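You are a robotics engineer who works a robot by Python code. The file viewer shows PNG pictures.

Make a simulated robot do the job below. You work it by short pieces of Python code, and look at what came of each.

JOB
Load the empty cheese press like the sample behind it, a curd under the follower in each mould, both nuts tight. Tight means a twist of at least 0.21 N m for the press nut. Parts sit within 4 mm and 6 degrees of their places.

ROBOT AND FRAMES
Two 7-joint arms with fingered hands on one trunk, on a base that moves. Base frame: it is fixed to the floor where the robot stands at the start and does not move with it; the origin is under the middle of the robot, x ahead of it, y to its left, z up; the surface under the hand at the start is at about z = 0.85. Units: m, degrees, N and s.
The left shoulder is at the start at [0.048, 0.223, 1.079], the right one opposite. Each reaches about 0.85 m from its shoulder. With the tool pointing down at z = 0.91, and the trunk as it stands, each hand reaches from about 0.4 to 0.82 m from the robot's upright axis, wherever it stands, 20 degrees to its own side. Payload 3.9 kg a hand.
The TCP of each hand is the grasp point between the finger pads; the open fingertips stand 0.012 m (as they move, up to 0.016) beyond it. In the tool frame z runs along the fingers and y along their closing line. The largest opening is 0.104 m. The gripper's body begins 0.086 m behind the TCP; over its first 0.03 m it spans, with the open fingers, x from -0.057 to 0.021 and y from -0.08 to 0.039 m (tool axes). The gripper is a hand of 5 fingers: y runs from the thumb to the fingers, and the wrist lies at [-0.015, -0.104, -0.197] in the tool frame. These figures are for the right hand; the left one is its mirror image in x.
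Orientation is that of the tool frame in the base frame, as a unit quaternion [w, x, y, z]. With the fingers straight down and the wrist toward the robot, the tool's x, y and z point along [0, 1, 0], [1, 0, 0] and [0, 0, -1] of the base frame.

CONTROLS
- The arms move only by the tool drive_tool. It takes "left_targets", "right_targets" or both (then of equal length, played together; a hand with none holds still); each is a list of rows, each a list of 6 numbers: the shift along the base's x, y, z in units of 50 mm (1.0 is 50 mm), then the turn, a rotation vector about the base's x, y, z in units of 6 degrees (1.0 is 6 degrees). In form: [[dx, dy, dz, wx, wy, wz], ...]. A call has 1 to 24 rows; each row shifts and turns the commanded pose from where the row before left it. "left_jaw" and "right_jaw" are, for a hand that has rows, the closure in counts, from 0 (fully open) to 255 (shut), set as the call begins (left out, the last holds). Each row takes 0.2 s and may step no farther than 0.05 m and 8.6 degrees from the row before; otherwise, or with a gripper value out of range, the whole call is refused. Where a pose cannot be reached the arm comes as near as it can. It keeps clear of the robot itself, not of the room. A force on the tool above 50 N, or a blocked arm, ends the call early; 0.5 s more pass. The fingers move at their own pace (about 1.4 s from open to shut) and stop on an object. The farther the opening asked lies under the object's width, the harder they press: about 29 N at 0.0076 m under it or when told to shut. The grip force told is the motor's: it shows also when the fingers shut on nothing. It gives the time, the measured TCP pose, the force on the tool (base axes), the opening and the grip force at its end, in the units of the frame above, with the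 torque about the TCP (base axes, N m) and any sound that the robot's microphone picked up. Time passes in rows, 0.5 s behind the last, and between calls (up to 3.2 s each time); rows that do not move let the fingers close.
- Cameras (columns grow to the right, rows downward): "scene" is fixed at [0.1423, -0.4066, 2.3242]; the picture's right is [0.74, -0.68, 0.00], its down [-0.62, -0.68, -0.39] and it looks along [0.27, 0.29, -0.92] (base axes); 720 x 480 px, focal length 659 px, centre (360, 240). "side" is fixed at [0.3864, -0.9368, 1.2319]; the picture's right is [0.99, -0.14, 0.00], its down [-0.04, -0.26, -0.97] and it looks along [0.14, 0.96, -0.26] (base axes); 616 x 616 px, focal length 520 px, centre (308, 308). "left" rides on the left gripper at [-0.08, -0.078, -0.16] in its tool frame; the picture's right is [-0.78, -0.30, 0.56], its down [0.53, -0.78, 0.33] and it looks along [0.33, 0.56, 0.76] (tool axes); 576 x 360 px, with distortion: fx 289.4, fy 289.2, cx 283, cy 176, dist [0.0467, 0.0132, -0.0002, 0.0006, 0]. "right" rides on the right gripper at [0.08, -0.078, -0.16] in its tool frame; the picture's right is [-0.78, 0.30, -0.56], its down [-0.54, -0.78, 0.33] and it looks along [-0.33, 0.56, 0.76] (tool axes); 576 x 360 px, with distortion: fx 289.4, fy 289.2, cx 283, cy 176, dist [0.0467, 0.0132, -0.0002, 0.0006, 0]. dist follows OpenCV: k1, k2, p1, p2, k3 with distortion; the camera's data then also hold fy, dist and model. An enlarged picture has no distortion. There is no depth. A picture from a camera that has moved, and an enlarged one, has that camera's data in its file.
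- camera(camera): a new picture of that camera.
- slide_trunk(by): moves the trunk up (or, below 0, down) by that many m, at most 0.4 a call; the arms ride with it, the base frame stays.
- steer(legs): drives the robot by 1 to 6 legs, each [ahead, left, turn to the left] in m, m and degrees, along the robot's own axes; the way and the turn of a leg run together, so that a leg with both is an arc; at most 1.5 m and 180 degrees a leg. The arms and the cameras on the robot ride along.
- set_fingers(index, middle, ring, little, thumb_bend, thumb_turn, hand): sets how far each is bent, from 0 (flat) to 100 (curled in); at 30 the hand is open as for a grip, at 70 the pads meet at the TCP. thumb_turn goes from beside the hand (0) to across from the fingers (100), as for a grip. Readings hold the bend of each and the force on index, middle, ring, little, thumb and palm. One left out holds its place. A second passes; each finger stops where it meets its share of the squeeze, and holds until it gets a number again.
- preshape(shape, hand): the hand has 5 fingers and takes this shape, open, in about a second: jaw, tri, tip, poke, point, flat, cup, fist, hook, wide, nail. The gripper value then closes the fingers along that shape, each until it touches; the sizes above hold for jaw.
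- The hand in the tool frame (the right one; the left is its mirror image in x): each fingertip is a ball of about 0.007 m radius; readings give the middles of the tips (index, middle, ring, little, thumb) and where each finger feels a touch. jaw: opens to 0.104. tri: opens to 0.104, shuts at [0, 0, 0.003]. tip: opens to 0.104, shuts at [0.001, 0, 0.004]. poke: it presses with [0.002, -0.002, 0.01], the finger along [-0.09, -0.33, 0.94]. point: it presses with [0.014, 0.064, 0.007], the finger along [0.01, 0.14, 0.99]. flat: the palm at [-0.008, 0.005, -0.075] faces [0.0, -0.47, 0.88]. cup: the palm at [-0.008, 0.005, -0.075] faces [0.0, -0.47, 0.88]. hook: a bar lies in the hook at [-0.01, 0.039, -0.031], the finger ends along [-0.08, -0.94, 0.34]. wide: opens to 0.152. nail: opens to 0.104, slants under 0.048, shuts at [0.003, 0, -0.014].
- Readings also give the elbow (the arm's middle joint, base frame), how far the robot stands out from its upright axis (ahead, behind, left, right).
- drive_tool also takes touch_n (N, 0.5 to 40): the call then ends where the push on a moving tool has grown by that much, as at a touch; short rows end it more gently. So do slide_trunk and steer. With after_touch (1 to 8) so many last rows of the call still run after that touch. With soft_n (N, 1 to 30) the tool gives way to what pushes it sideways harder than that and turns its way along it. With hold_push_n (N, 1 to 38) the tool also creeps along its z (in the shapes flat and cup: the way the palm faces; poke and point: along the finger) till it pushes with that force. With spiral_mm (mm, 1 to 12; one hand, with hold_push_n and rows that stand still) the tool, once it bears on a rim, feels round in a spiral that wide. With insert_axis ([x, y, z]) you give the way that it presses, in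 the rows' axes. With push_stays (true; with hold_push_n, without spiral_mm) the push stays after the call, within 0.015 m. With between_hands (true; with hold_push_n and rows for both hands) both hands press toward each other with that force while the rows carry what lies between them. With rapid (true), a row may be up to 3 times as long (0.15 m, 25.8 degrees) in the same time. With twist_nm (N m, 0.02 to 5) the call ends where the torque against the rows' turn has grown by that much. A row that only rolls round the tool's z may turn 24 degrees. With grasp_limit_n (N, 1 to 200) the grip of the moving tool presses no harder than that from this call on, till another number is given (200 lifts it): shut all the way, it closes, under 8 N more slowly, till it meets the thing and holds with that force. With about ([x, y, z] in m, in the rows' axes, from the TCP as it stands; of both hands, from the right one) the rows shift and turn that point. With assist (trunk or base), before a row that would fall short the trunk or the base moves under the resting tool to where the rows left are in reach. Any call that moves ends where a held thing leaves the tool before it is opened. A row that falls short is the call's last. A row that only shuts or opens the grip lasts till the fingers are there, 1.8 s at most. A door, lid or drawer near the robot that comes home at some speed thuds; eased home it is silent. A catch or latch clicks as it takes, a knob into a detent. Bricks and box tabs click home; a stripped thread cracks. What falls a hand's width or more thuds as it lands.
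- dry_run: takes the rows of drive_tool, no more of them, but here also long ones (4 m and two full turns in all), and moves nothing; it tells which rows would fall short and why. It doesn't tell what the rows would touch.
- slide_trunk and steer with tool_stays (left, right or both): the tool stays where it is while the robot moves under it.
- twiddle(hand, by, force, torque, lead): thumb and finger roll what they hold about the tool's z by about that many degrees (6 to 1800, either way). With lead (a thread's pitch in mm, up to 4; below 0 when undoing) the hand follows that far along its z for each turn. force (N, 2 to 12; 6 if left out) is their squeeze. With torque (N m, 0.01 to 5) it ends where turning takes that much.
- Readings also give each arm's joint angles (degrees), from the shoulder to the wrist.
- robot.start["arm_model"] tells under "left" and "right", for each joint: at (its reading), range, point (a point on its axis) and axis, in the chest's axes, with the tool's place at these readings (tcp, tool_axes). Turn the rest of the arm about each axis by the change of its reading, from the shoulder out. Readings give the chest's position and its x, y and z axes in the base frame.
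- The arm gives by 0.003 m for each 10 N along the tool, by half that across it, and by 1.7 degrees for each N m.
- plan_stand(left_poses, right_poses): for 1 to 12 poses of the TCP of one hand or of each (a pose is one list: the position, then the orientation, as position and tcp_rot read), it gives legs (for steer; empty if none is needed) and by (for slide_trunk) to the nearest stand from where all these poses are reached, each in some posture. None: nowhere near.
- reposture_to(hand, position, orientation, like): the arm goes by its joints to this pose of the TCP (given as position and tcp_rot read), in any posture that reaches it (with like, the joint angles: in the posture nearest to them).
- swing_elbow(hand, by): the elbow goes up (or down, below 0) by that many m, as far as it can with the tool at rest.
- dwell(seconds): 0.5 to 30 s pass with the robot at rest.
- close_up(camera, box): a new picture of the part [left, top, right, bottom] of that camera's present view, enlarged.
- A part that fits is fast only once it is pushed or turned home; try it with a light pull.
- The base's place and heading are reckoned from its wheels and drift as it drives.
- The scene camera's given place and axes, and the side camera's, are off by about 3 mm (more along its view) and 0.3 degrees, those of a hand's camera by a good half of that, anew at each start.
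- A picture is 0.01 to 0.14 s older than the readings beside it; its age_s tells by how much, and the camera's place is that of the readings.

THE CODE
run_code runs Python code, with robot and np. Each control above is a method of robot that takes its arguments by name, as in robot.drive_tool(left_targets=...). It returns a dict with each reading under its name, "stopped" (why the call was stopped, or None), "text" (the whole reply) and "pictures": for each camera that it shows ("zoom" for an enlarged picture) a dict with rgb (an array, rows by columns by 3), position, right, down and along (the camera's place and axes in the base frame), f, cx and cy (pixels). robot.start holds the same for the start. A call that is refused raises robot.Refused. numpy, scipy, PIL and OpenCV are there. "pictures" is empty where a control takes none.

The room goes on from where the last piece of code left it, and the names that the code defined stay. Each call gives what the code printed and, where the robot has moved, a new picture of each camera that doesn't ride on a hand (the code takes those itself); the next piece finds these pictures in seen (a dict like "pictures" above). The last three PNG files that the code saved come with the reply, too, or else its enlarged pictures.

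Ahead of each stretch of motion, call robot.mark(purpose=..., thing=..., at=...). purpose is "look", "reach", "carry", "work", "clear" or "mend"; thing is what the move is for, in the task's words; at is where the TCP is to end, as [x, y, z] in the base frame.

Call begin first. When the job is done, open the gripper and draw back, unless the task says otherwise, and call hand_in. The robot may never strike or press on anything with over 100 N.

Request:
begin()

```text
The code runs in /workdir/runs/start0.
time_s: 0.0
left_position: [0.4768, 0.3036, 1.2233]
left_tcp_rot: [0.001, 0.707, 0.707, -0.002]
left_contact_force: [0.7, -0.2, -0.5]
left_ft_torque: [-0.02, -0.02, -0.03]
left_grip_width: 0.1038
left_grasp_force: 0.1
left_shape: jaw
left_bend: [30.0, 30.0, 30.0, 30.0, 30.0, 97.0]
left_finger forces: [0.0, 0.1, 0.0, 0.0, 0.0, 0.0]
left_fingertips: [[-0.0054, 0.0579, 0.0034], [0.0116, 0.0593, 0.0037], [0.0279, 0.0598, 0.0002], [0.0429, 0.0577, -0.0187], [0.0006, -0.059, 0.0018]]
left_joint angles: [120.2, 48.3, -53.2, 88.2, 78.6, -115.3, 34.3]
left_elbow: [0.2568, 0.4586, 1.1789]
right_position: [0.5745, -0.1343, 1.167]
right_tcp_rot: [0.0, 0.706, 0.708, 0.0]
right_contact_force: [-0.1, -0.5, -0.7]
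right_ft_torque: [-0.02, 0.02, 0.01]
right_grip_width: 0.1038
right_grasp_force: 0.1
right_shape: jaw
right_bend: [30.0, 30.0, 30.0, 30.0, 30.0, 97.0]
right_finger forces: [0.0, 0.0, 0.0, 0.1, 0.0, 0.0]
right_fingertips: [[0.0067, 0.0578, 0.0034], [-0.0102, 0.0592, 0.0041], [-0.0276, 0.0581, 0.0008], [-0.0437, 0.0567, -0.0192], [-0.0007, -0.0586, 0.0011]]
right_joint angles: [116.5, 26.2, -64.0, 78.3, -110.0, 103.3, -133.9]
right_elbow: [0.3314, -0.3522, 1.1835]
trunk travel left (down, up): [-0.2, 0.191]
robot x, y, heading: [-0.0004, -0.0, -0.2]
stands out: [0.65, 0.414, 0.536, 0.43]
chest position: [0.0105, 0.001, 1.0834]
chest axes: [[0.9911, -0.0001, -0.1333], [0.0, 1.0, -0.0008], [0.1333, 0.0008, 0.9911]]
at 0 s; pictures: scene, side
```

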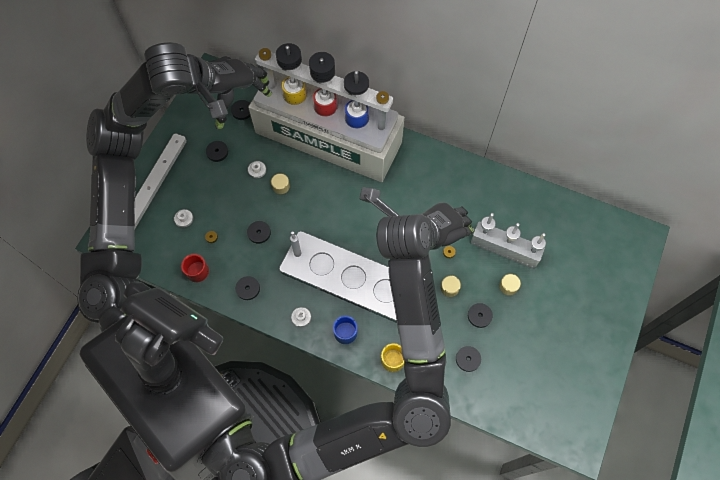

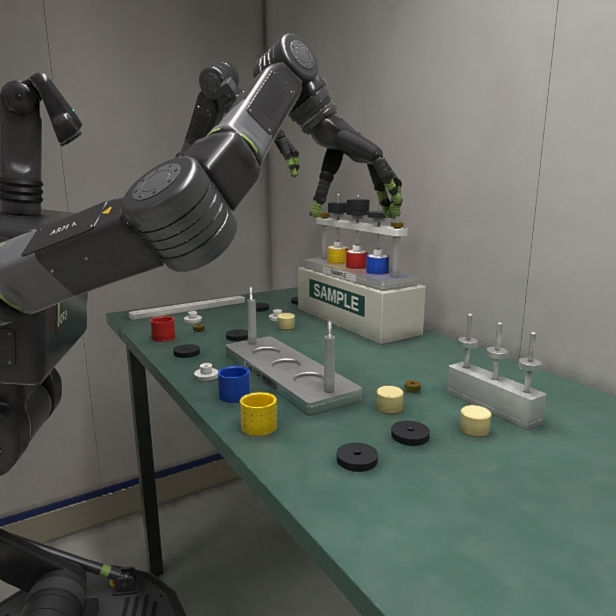

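```python
from PIL import Image
import json
print(robot.start.keys())
print(robot.start['arm_model'])
for k,v in robot.start['pictures'].items():
    print(k,{a:b for a,b in v.items() if a!='rgb'})
Z={}
def zoom(cam,box,name=None):
    r=robot.close_up(camera=cam,box=box)
    p=r['pictures']['zoom']
    if name:
        Z[name]=p
        Image.fromarray(p['rgb']).save(name+'.png')
    return p
p=zoom('side',[290,180,430,320],'s_sample')
print(p['rgb'].shape,{a:b for a,b in p.items() if a!='rgb'})
p=zoom('scene',[240,30,420,150],'c_sample')
print(p['rgb'].shape,{a:b for a,b in p.items() if a!='rgb'})
p=zoom('side',[430,300,560,440],'s_rack')
```

```text
dict_keys(['stopped', 'text', 'time_s', 'left_position', 'left_tcp_rot', 'left_contact_force', 'left_ft_torque', 'left_grip_width', 'left_grasp_force', 'left_shape', 'left_bend', 'left_finger forces', 'left_fingertips', 'left_joint angles', 'left_elbow', 'right_position', 'right_tcp_rot', 'right_contact_force', 'right_ft_torque', 'right_grip_width', 'right_grasp_force', 'right_shape', 'right_bend', 'right_finger forces', 'right_fingertips', 'right_joint angles', 'right_elbow', 'trunk travel left (down, up)', 'robot x, y, heading', 'stands out', 'chest position', 'chest axes', 'pictures', 'arm_model'])
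{'left': {'at': [120.22, 48.27, -53.18, 88.23, 78.62, -115.28, 34.31], 'range': [[-66.0, 170.0], [-23.0, 147.0], [-147.0, 147.0], [2.0, 144.0], [-164.0, 164.0], [-115.0, 115.0], [-172.0, 172.0]], 'point': [[0.0377, 0.1527, 0.0005], [0.0377, 0.2222, 0.0006], [0.0942, 0.2955, 0.0337], [0.2301, 0.456, 0.1273], [0.2638, 0.4218, 0.2137], [0.3112, 0.3169, 0.3841], [0.3499, 0.3169, 0.345]], 'axis': [[0.0001, -1.0, -0.0008], [-0.5051, -0.0007, 0.8631], [-0.5744, -0.7461, -0.3368], [0.7904, -0.3984, -0.4653], [-0.2306, 0.5102, -0.8285], [-0.4005, -0.8258, -0.3971], [-0.7035, -0.0006, 0.7107]], 'slides': [False, False, False, False, False, False, False], 'tcp': [0.4412, 0.3021, 0.2026], 'tool_axes': [[-0.0002, 1.0, 0.0007], [0.991, 0.0001, 0.1341], [0.1341, 0.0007, -0.991]]}, 'right': {'at': [116.45, 26.18, -64.05, 78.33, -109.96, 103.3, -133.93], 'range': [[-66.0, 170.0], [-23.0, 147.0], [-147.0, 147.0], [2.0, 144.0], [-164.0, 164.0], [-115.0, 115.0], [-172.0, 172.0]], 'point': [[0.0377, -0.1544, 0.0003], [0.0378, -0.2239, 0.0002], [0.1166, -0.2673, 0.0397], [0.3039, -0.3524, 0.143], [0.3498, -0.2965, 0.2104], [0.4152, -0.1525, 0.3417], [0.4539, -0.1524, 0.3026]], 'axis': [[0.0001, -1.0, -0.0008], [0.4472, 0.0007, -0.8944], [0.8027, -0.4414, 0.401], [-0.5748, -0.3933, 0.7176], [0.3181, 0.7005, 0.6388], [-0.5124, 0.694, -0.5058], [0.7031, 0.0008, -0.7111]], 'slides': [False, False, False, False, False, False, False], 'tcp': [0.545, -0.1373, 0.1602], 'tool_axes': [[-0.0005, 1.0, 0.0007], [0.991, 0.0003, 0.1335], [0.1335, 0.0008, -0.991]]}}
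scene {'position': array([ 0.1423, -0.4066,  2.3242]), 'right': array([ 0.7353, -0.6777,  0.    ]), 'down': array([-0.6228, -0.6757, -0.3943]), 'along': array([ 0.2673,  0.29  , -0.919 ]), 'f': 659.4, 'cx': 360.0, 'cy': 240.0, 'age_s': 0.134}
right {'position': array([ 0.4956, -0.0557,  1.3288]), 'right': array([ 0.296 , -0.7756,  0.5574]), 'down': array([-0.777 , -0.535 , -0.3317]), 'along': array([ 0.5555, -0.335 , -0.7611]), 'f': 289.4, 'cx': 283.0, 'cy': 176.0, 'fy': 289.2, 'dist': array([ 0.0467,  0.0132, -0.0002,  0.0006,  0.    ]), 'model': 'radial', 'age_s': 0.121}
left {'position': array([0.3988, 0.2236, 1.3837]), 'right': array([-0.2965, -0.7772, -0.5548]), 'down': array([-0.7769,  0.5342, -0.3331]), 'along': array([ 0.5554,  0.3323, -0.7623]), 'f': 289.4, 'cx': 283.0, 'cy': 176.0, 'fy': 289.2, 'dist': array([ 0.0467,  0.0132, -0.0002,  0.0006,  0.    ]), 'model': 'radial', 'age_s': 0.105}
side {'position': array([ 0.3864, -0.9368,  1.2319]), 'right': array([ 0.9899, -0.1418,  0.    ]), 'down': array([-0.0367, -0.2561, -0.966 ]), 'along': array([ 0.137 ,  0.9562, -0.2587]), 'f': 520.2, 'cx': 308.0, 'cy': 308.0, 'age_s': 0.104}
(616, 616, 3) {'position': array([ 0.3864, -0.9368,  1.2319]), 'right': array([ 0.9899, -0.1418,  0.    ]), 'down': array([-0.0367, -0.2561, -0.966 ]), 'along': array([ 0.137 ,  0.9562, -0.2587]), 'f': 2288.8, 'cx': 79.2, 'cy': 563.2, 'age_s': 0.104}
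(480, 720, 3) {'position': array([ 0.1423, -0.4066,  2.3242]), 'right': array([ 0.7353, -0.6777,  0.    ]), 'down': array([-0.6228, -0.6757, -0.3943]), 'along': array([ 0.2673,  0.29  , -0.919 ]), 'f': 2637.6, 'cx': 480.0, 'cy': 840.0, 'age_s': 0.134}
at 0 s; pictures: s_sample.png, c_sample.png, s_rack.png
```

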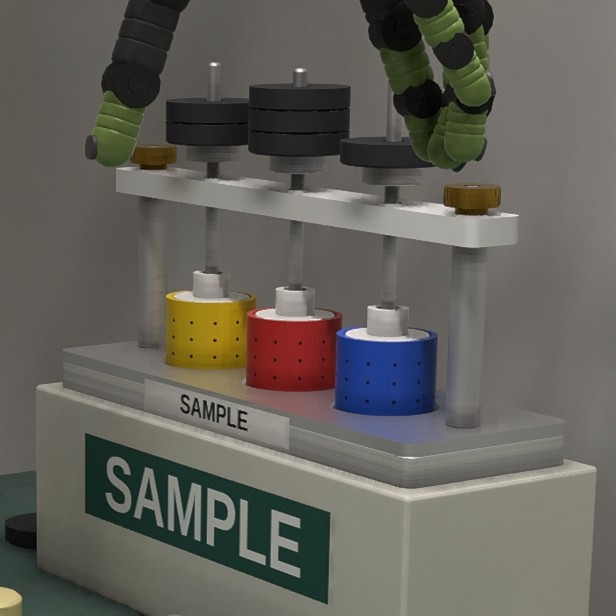

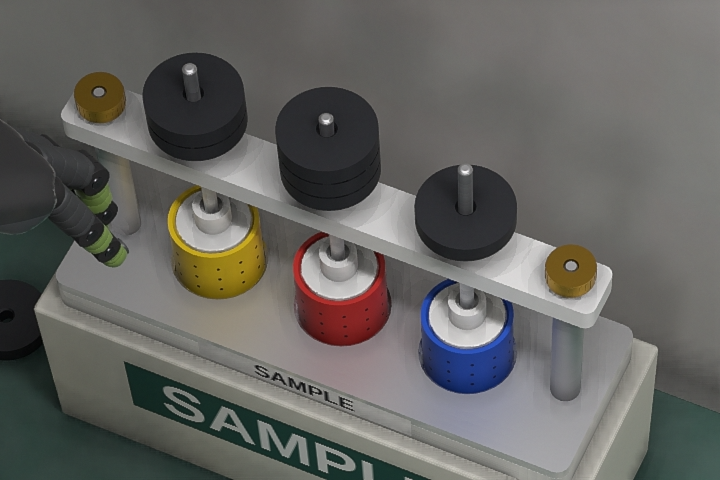

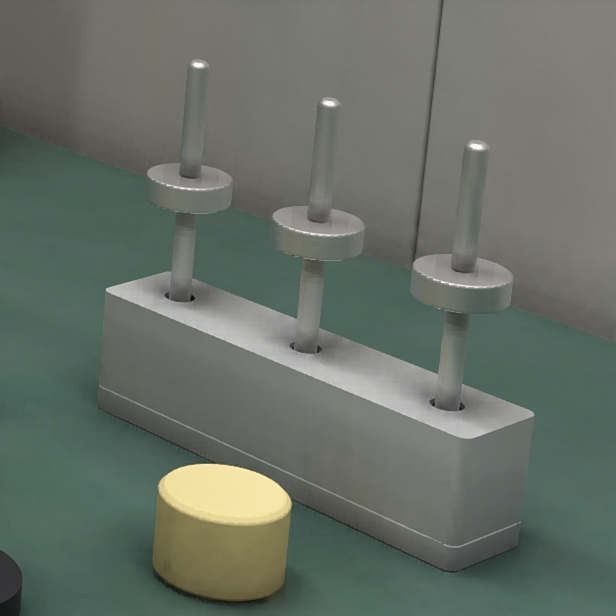

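```python
p=zoom('side',[210,280,370,440],'s_base')
p=zoom('scene',[265,215,430,325],'c_base')
p=zoom('scene',[110,90,320,250],'c_left')
```

```text
at 0 s; pictures: s_base.png, c_base.png, c_left.png
```

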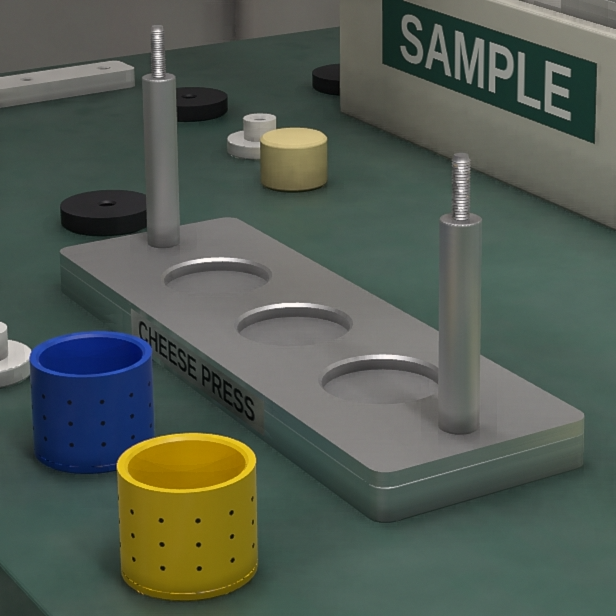

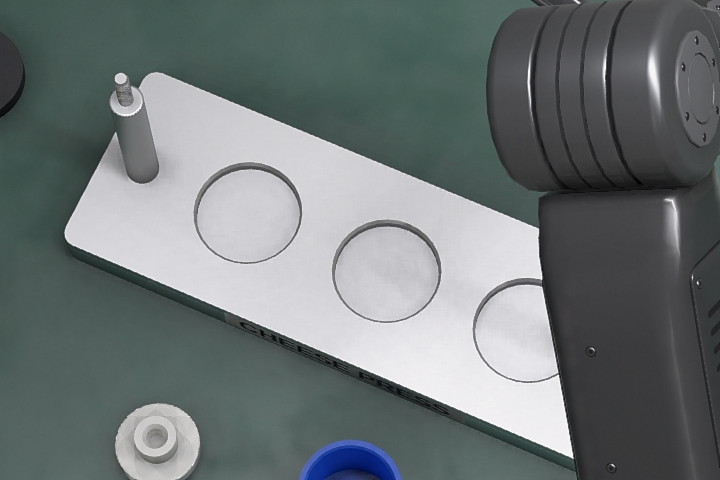

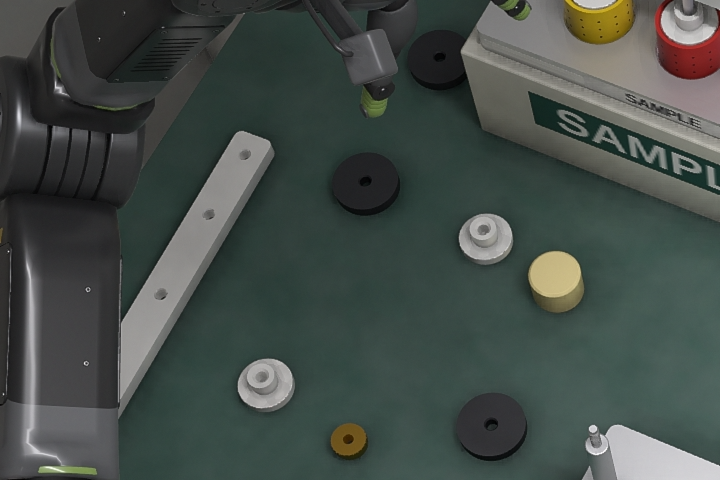

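```python
for c in ['left','right']:
    r=robot.camera(camera=c)
    p=r['pictures'][c]; Z[c+'0']=p
    Image.fromarray(p['rgb']).resize((1152,720),Image.LANCZOS).save(c+'0.png')
p=zoom('side',[120,270,310,390],'s_left')
```

```text
at 0 s; pictures: left0.png, right0.png, s_left.png
```

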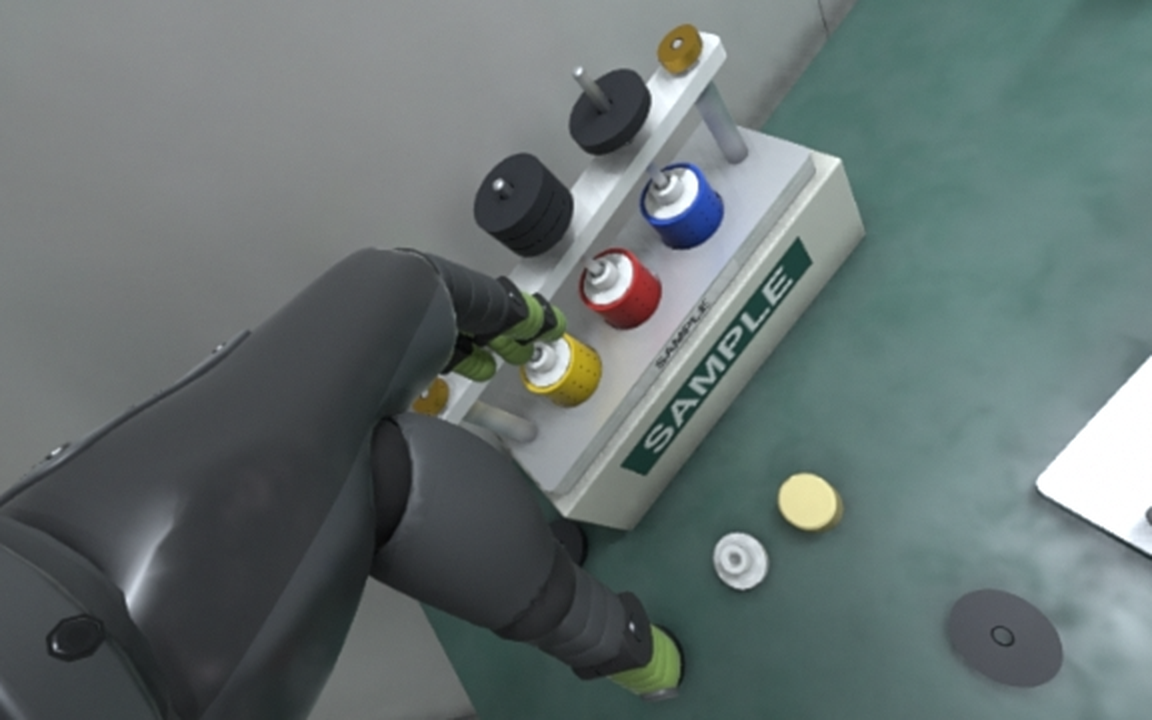

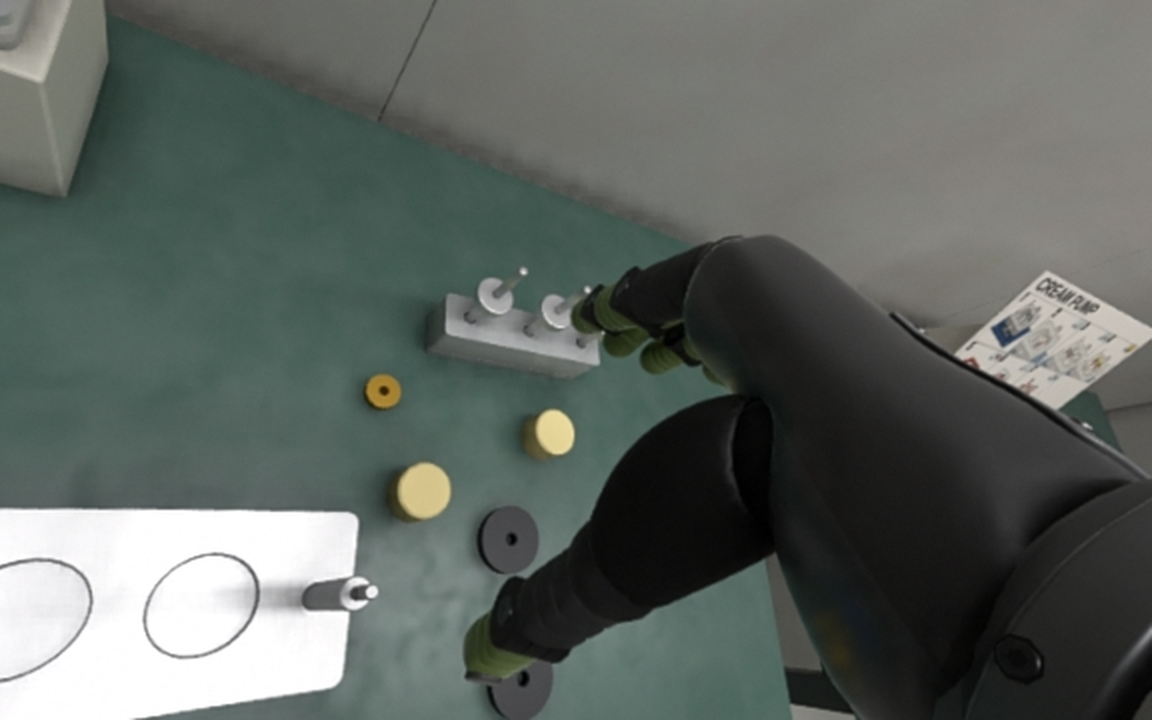

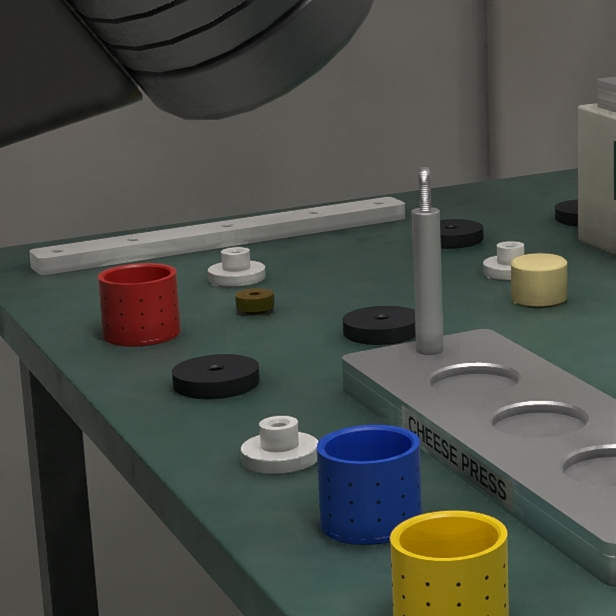

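```python
import cv2, pickle, time
def mosaic(cam,x0,y0,nx,ny):
    w,h=(120,80) if cam=='scene' else (104,104)
    rows=[];p0=None
    for j in range(ny):
        row=[]
        for i in range(nx):
            p=zoom(cam,[x0+i*w,y0+j*h,x0+(i+1)*w,y0+(j+1)*h])
            if p0 is None: p0=dict(p)
            row.append(p['rgb'])
        rows.append(np.concatenate(row,1))
    p0['rgb']=np.concatenate(rows,0)
    return p0
t=time.time()
Z['C']=mosaic('scene',90,20,4,5)
Z['S']=mosaic('side',110,130,5,4)
print(time.time()-t)
for k in 'CS':
    print({a:b for a,b in Z[k].items() if a!='rgb'},Z[k]['rgb'].shape)
pickle.dump(Z,open('Z.pkl','wb'))
Image.fromarray(Z['C']['rgb']).resize((1440,1200),Image.LANCZOS).save('C.png')
Image.fromarray(Z['S']['rgb']).resize((1540,1232),Image.LANCZOS).save('S.png')
import datetime; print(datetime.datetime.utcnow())
```

```text
Traceback (most recent call last):
  File "code4", line 17, in <module>
    Z['S']=mosaic('side',110,130,5,4)
           ~~~~~~^^^^^^^^^^^^^^^^^^^^
  File "code4", line 9, in mosaic
    p=zoom(cam,[x0+i*w,y0+j*h,x0+(i+1)*w,y0+(j+1)*h])
  File "code1", line 10, in zoom
    r=robot.close_up(camera=cam,box=box)
Refused: 630 is not a number from 0 to 616
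at 0 s; pictures: 032_zoom.png, 033_zoom.png, 034_zoom.png
```

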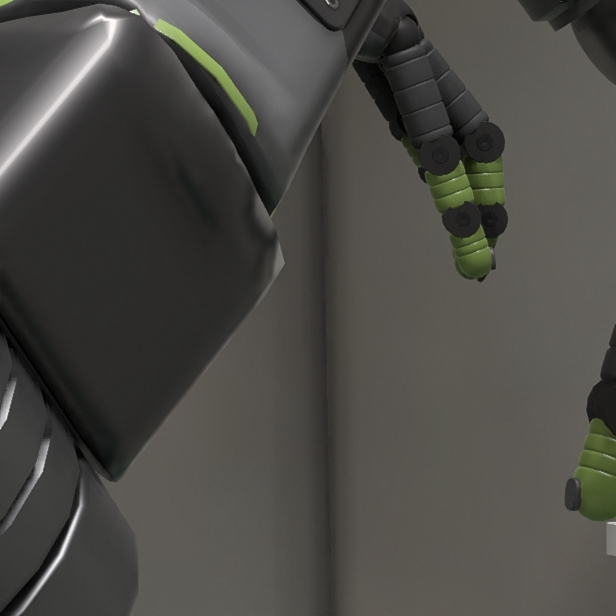

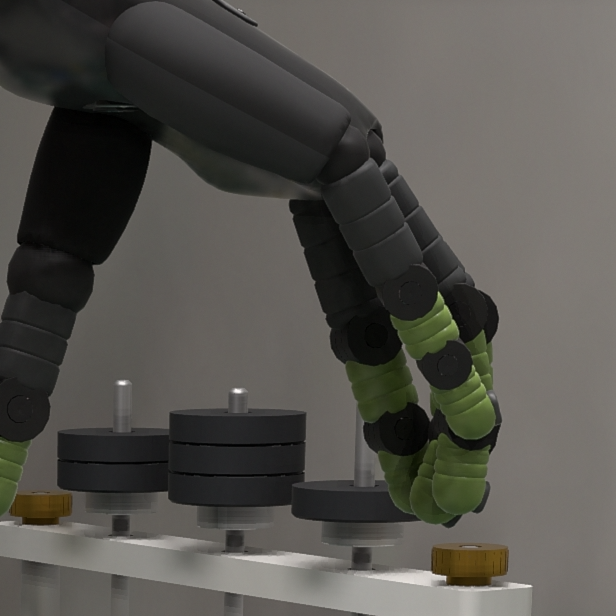

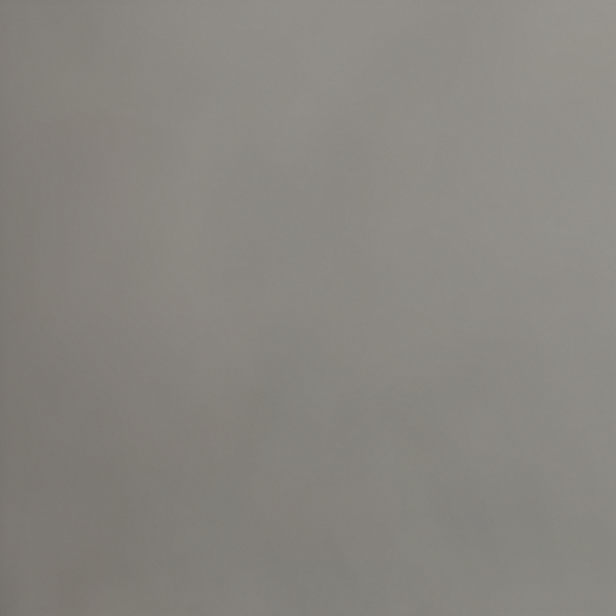

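```python
t=time.time()
Z['S']=mosaic('side',90,130,5,4)
print(time.time()-t)
for k in 'CS':
    print({a:b for a,b in Z[k].items() if a!='rgb'},Z[k]['rgb'].shape)
pickle.dump(Z,open('Z.pkl','wb'))
Image.fromarray(Z['C']['rgb']).resize((1440,1200),Image.LANCZOS).save('C.png')
Image.fromarray(Z['S']['rgb']).resize((1540,1232),Image.LANCZOS).save('S.png')
```

```text
9.705093383789062
{'position': array([ 0.1423, -0.4066,  2.3242]), 'right': array([ 0.7353, -0.6777,  0.    ]), 'down': array([-0.6228, -0.6757, -0.3943]), 'along': array([ 0.2673,  0.29  , -0.919 ]), 'f': 3956.4, 'cx': 1620.0, 'cy': 1320.0, 'age_s': 0.134} (2400, 2880, 3)
{'position': array([ 0.3864, -0.9368,  1.2319]), 'right': array([ 0.9899, -0.1418,  0.    ]), 'down': array([-0.0367, -0.2561, -0.966 ]), 'along': array([ 0.137 ,  0.9562, -0.2587]), 'f': 3081.0, 'cx': 1291.2, 'cy': 1054.3, 'age_s': 0.104} (2464, 3080, 3)
at 0 s; pictures: C.png, S.png
```

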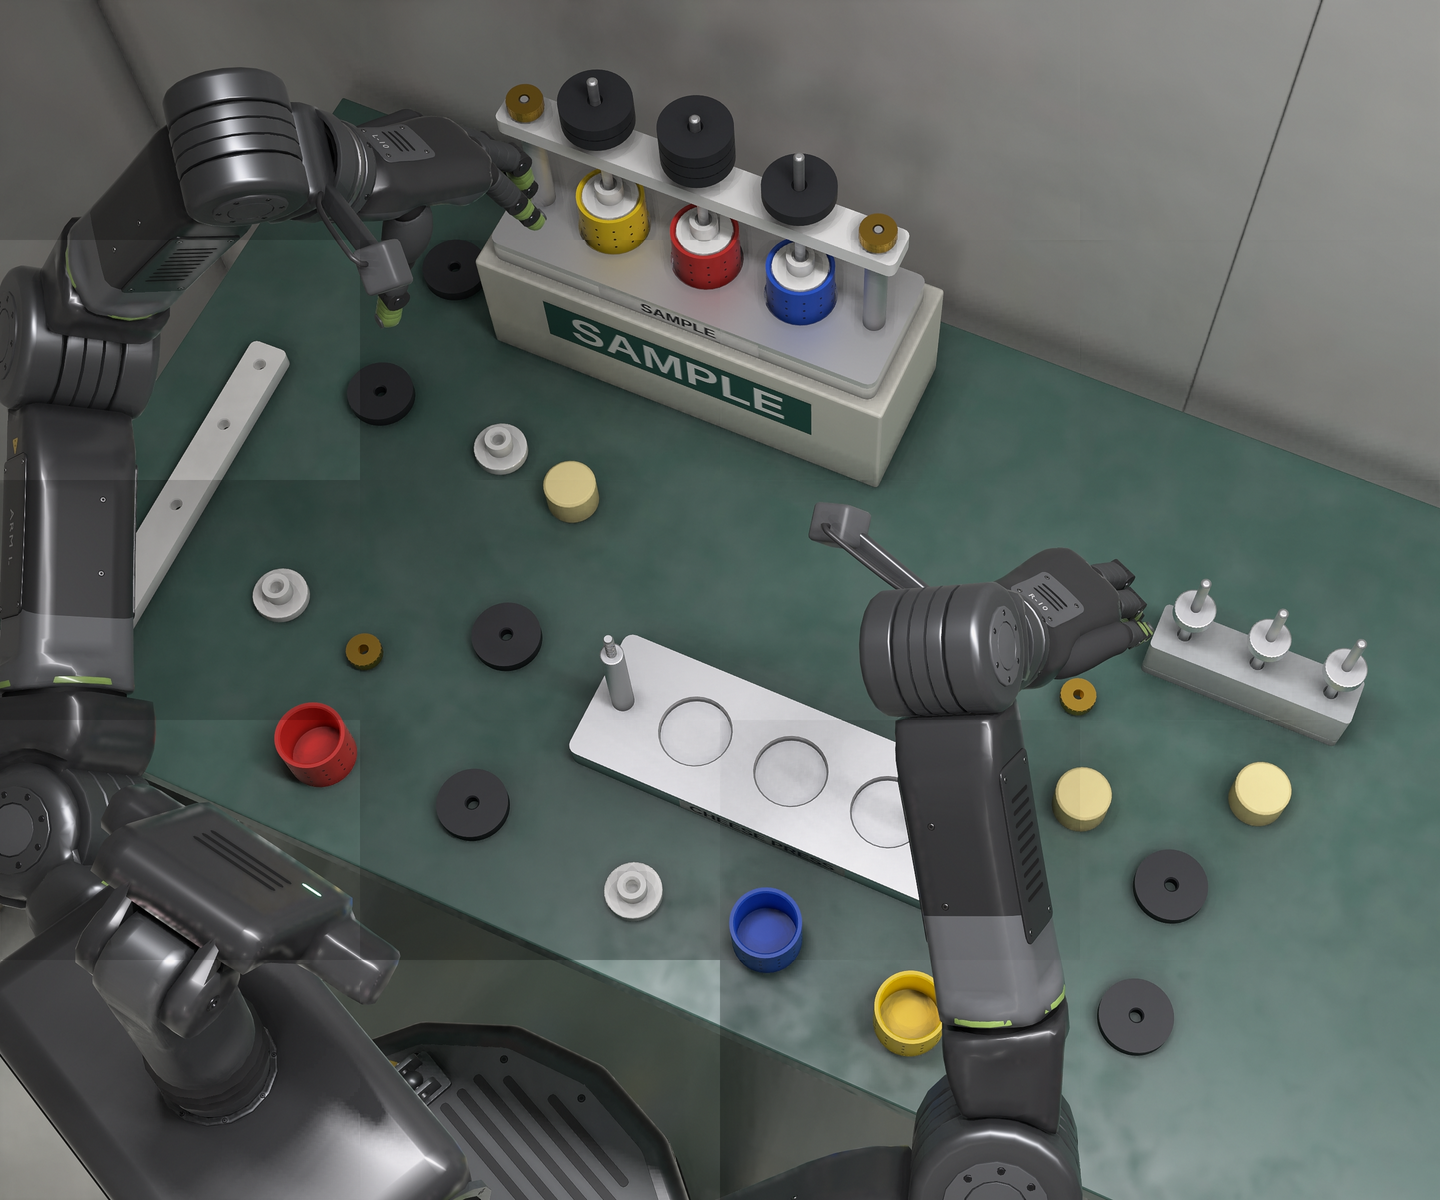

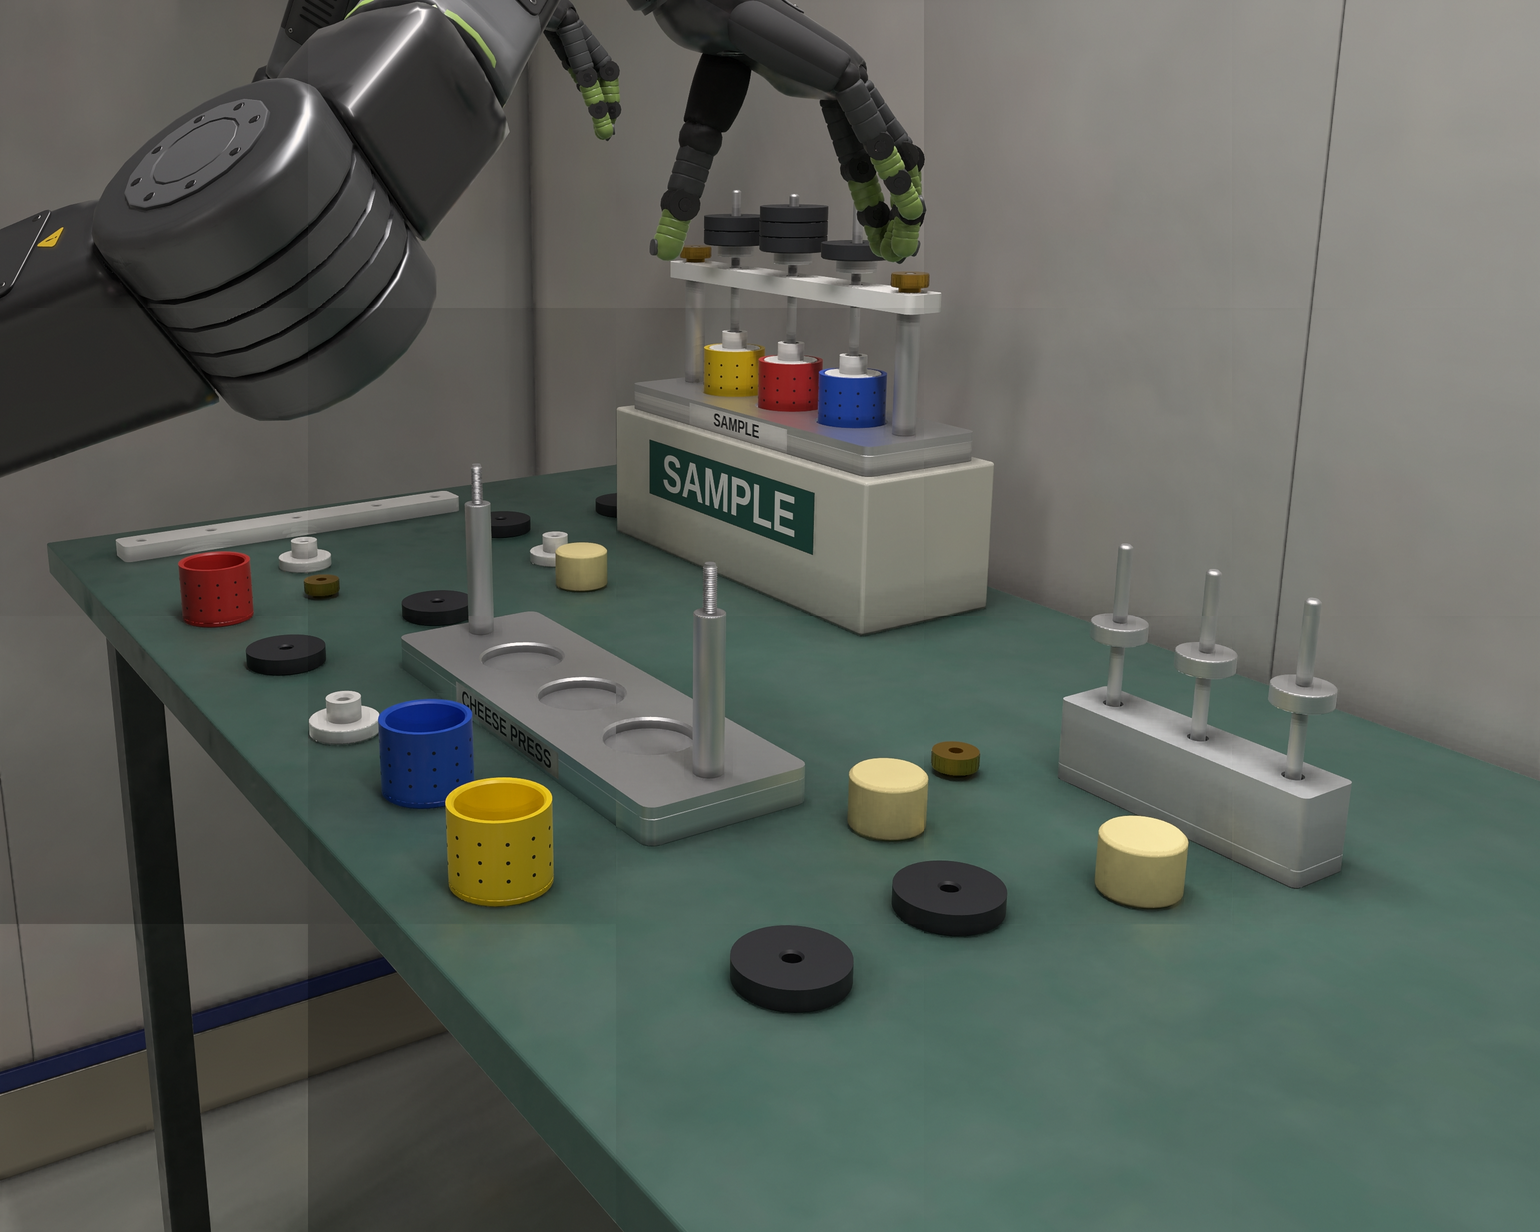

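```python
def mosaic_h(cam,x0,y0,nx,ny,w=144,h=90):
    rows=[];p0=None
    for j in range(ny):
        row=[]
        for i in range(nx):
            p=zoom(cam,[x0+i*w,y0+j*h,x0+(i+1)*w,y0+(j+1)*h])
            if p0 is None: p0=dict(p)
            if (i,j) in [(0,0),(1,1)]: print({a:b for a,b in p.items() if a!='rgb'},p['rgb'].shape)
            row.append(p['rgb'])
        rows.append(np.concatenate(row,1))
    p0['rgb']=np.concatenate(rows,0)
    return p0
Z['R']=mosaic_h('right',0,0,3,4)
Z['L']=mosaic_h('left',144,0,3,4)
def proj(p,X):
    X=np.asarray(X,float); d=X-p['position']
    z=d@p['along']
    return np.stack([p['cx']+p['f']*(d@p['right'])/z, p['cy']+p.get('fy',p['f'])*(d@p['down'])/z],-1)
def ray(p,uv):
    d=p['along']+p['right']*(uv[0]-p['cx'])/p['f']+p['down']*(uv[1]-p['cy'])/p.get('fy',p['f'])
    return d/np.linalg.norm(d)
def onz(p,uv,z):
    d=ray(p,uv); return p['position']+d*(z-p['position'][2])/d[2]
def tri(obs):
    A=np.zeros((3,3));b=np.zeros(3)
    for p,uv in obs:
        d=ray(p,uv);M=np.eye(3)-np.outer(d,d);A+=M;b+=M@p['position']
    X=np.linalg.solve(A,b)
    return X,[np.linalg.norm(np.cross(X-p['position'],ray(p,uv))) for p,uv in obs]
np.set_printoptions(precision=4,suppress=True,linewidth=160)
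pts={'postL':((608,638),(476,466)),'wR1':((1171,884),(950,886)),'wR2':((1136,1015),(791,957)),'wL1':((472,802),(286,647)),'wL2':((506,633),(437,600)),'wL3':((380,391),(506,517)),
'nutL':((364,649),(321,579)),'nutR':((1078,694),(955,750)),'cR1':((1083,794),(888,772)),'cR2':((1263,788),(1143,831)),'cL':((570,484),(581,550)),
'f1':((632,884),(343,697)),'f2':((276,586),(304,541)),'f3':((498,439),(555,535)),'pl1':((1206,583),(1126,547)),'pl2':((1284,613),(1214,573)),'pl3':((1362,644),(1314,602)),
'mR':((310,735),(215,561)),'mB':((766,921),(426,715)),'mY':((909,1005),(499,799)),'sL':((695,731),(522,655)),'sM':((790,771),(582,693)),'sR':((889,812),(648,735)),
'bar1':((259,365),(434,496)),'bar2':((223,424),(376,505)),'bar3':((176,504),(296,517)),
'spl1':((592,81),(737,191)),'spl2':((694,119),(794,196)),'snutR':((878,229),(910,274))}
for k,(a,b) in pts.items():
    X,e=tri([(Z['C'],np.array(a)*2),(Z['S'],np.array(b)*2)])
    print(k,X,np.round(e,4))
Image.fromarray(Z['R']['rgb']).save('R.png');Image.fromarray(Z['L']['rgb']).save('L.png')
```

```text
{'position': array([ 0.4956, -0.0557,  1.3288]), 'right': array([ 0.296 , -0.7756,  0.5574]), 'down': array([-0.777 , -0.535 , -0.3317]), 'along': array([ 0.5555, -0.335 , -0.7611]), 'f': 1160.8, 'cx': 1097.3, 'cy': 685.5, 'age_s': 0.121} (358, 576, 3)
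{'position': array([ 0.4956, -0.0557,  1.3288]), 'right': array([ 0.296 , -0.7756,  0.5574]), 'down': array([-0.777 , -0.535 , -0.3317]), 'along': array([ 0.5555, -0.335 , -0.7611]), 'f': 1156.6, 'cx': 552.8, 'cy': 342.5, 'age_s': 0.121} (358, 576, 3)
{'position': array([0.3988, 0.2236, 1.3837]), 'right': array([-0.2965, -0.7772, -0.5548]), 'down': array([-0.7769,  0.5342, -0.3331]), 'along': array([ 0.5554,  0.3323, -0.7623]), 'f': 1174.9, 'cx': 555.8, 'cy': 702.1, 'age_s': 0.105} (358, 576, 3)
{'position': array([0.3988, 0.2236, 1.3837]), 'right': array([-0.2965, -0.7772, -0.5548]), 'down': array([-0.7769,  0.5342, -0.3331]), 'along': array([ 0.5554,  0.3323, -0.7623]), 'f': 1156.6, 'cx': -15.7, 'cy': 342.5, 'age_s': 0.105} (358, 576, 3)
postL [0.4248 0.1256 0.995 ] [0.0067 0.0067]
wR1 [ 0.64   -0.2696  0.8612] [0.0046 0.0046]
wR2 [ 0.5466 -0.3219  0.8601] [0.0049 0.0049]
wL1 [0.2852 0.1437 0.8612] [0.0069 0.0069]
wL2 [0.3952 0.2376 0.8625] [0.0075 0.0075]
wL3 [0.4613 0.486  0.8632] [0.0053 0.0053]
nutL [0.3017 0.3029 0.8642] [0.0078 0.0078]
nutR [ 0.6983 -0.1115  0.864 ] [0.0056 0.0056]
cR1 [ 0.6354 -0.1762  0.8819] [0.0047 0.0047]
cR2 [ 0.7413 -0.2665  0.8826] [0.0044 0.0044]
cL [0.5158 0.2983 0.8818] [0.0073 0.0073]
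f1 [0.3323 0.0055 0.8733] [0.0066 0.0066]
f2 [0.2824 0.3912 0.8731] [0.0077 0.0077]
f3 [0.5007 0.3752 0.8746] [0.0074 0.0074]
pl1 [ 0.7822 -0.1397  0.9954] [0.005 0.005]
pl2 [ 0.8065 -0.1952  0.9954] [0.0051 0.0051]
pl3 [ 0.8305 -0.2507  0.9953] [0.0045 0.0045]
mR [0.2239 0.2582 0.8955] [0.007 0.007]
mB [ 0.3845 -0.0897  0.8958] [0.006 0.006]
mY [ 0.4201 -0.2069  0.8942] [0.0051 0.0051]
sL [0.4503 0.0671 0.8738] [0.0062 0.0062]
sM [ 0.4835 -0.0075  0.8725] [0.0056 0.0056]
sR [ 0.5161 -0.0842  0.8734] [0.0063 0.0063]
bar1 [0.3973 0.5748 0.8652] [0.0084 0.0084]
bar2 [0.3406 0.5489 0.8643] [0.0083 0.0083]
bar3 [0.2667 0.5131 0.8641] [0.0084 0.0084]
spl1 [0.6645 0.401  1.17  ] [0.0067 0.0067]
spl2 [0.6969 0.326  1.1693] [0.0066 0.0066]
snutR [0.7557 0.1933 1.1179] [0.0063 0.0063]
at 0 s; pictures: R.png, L.png
```

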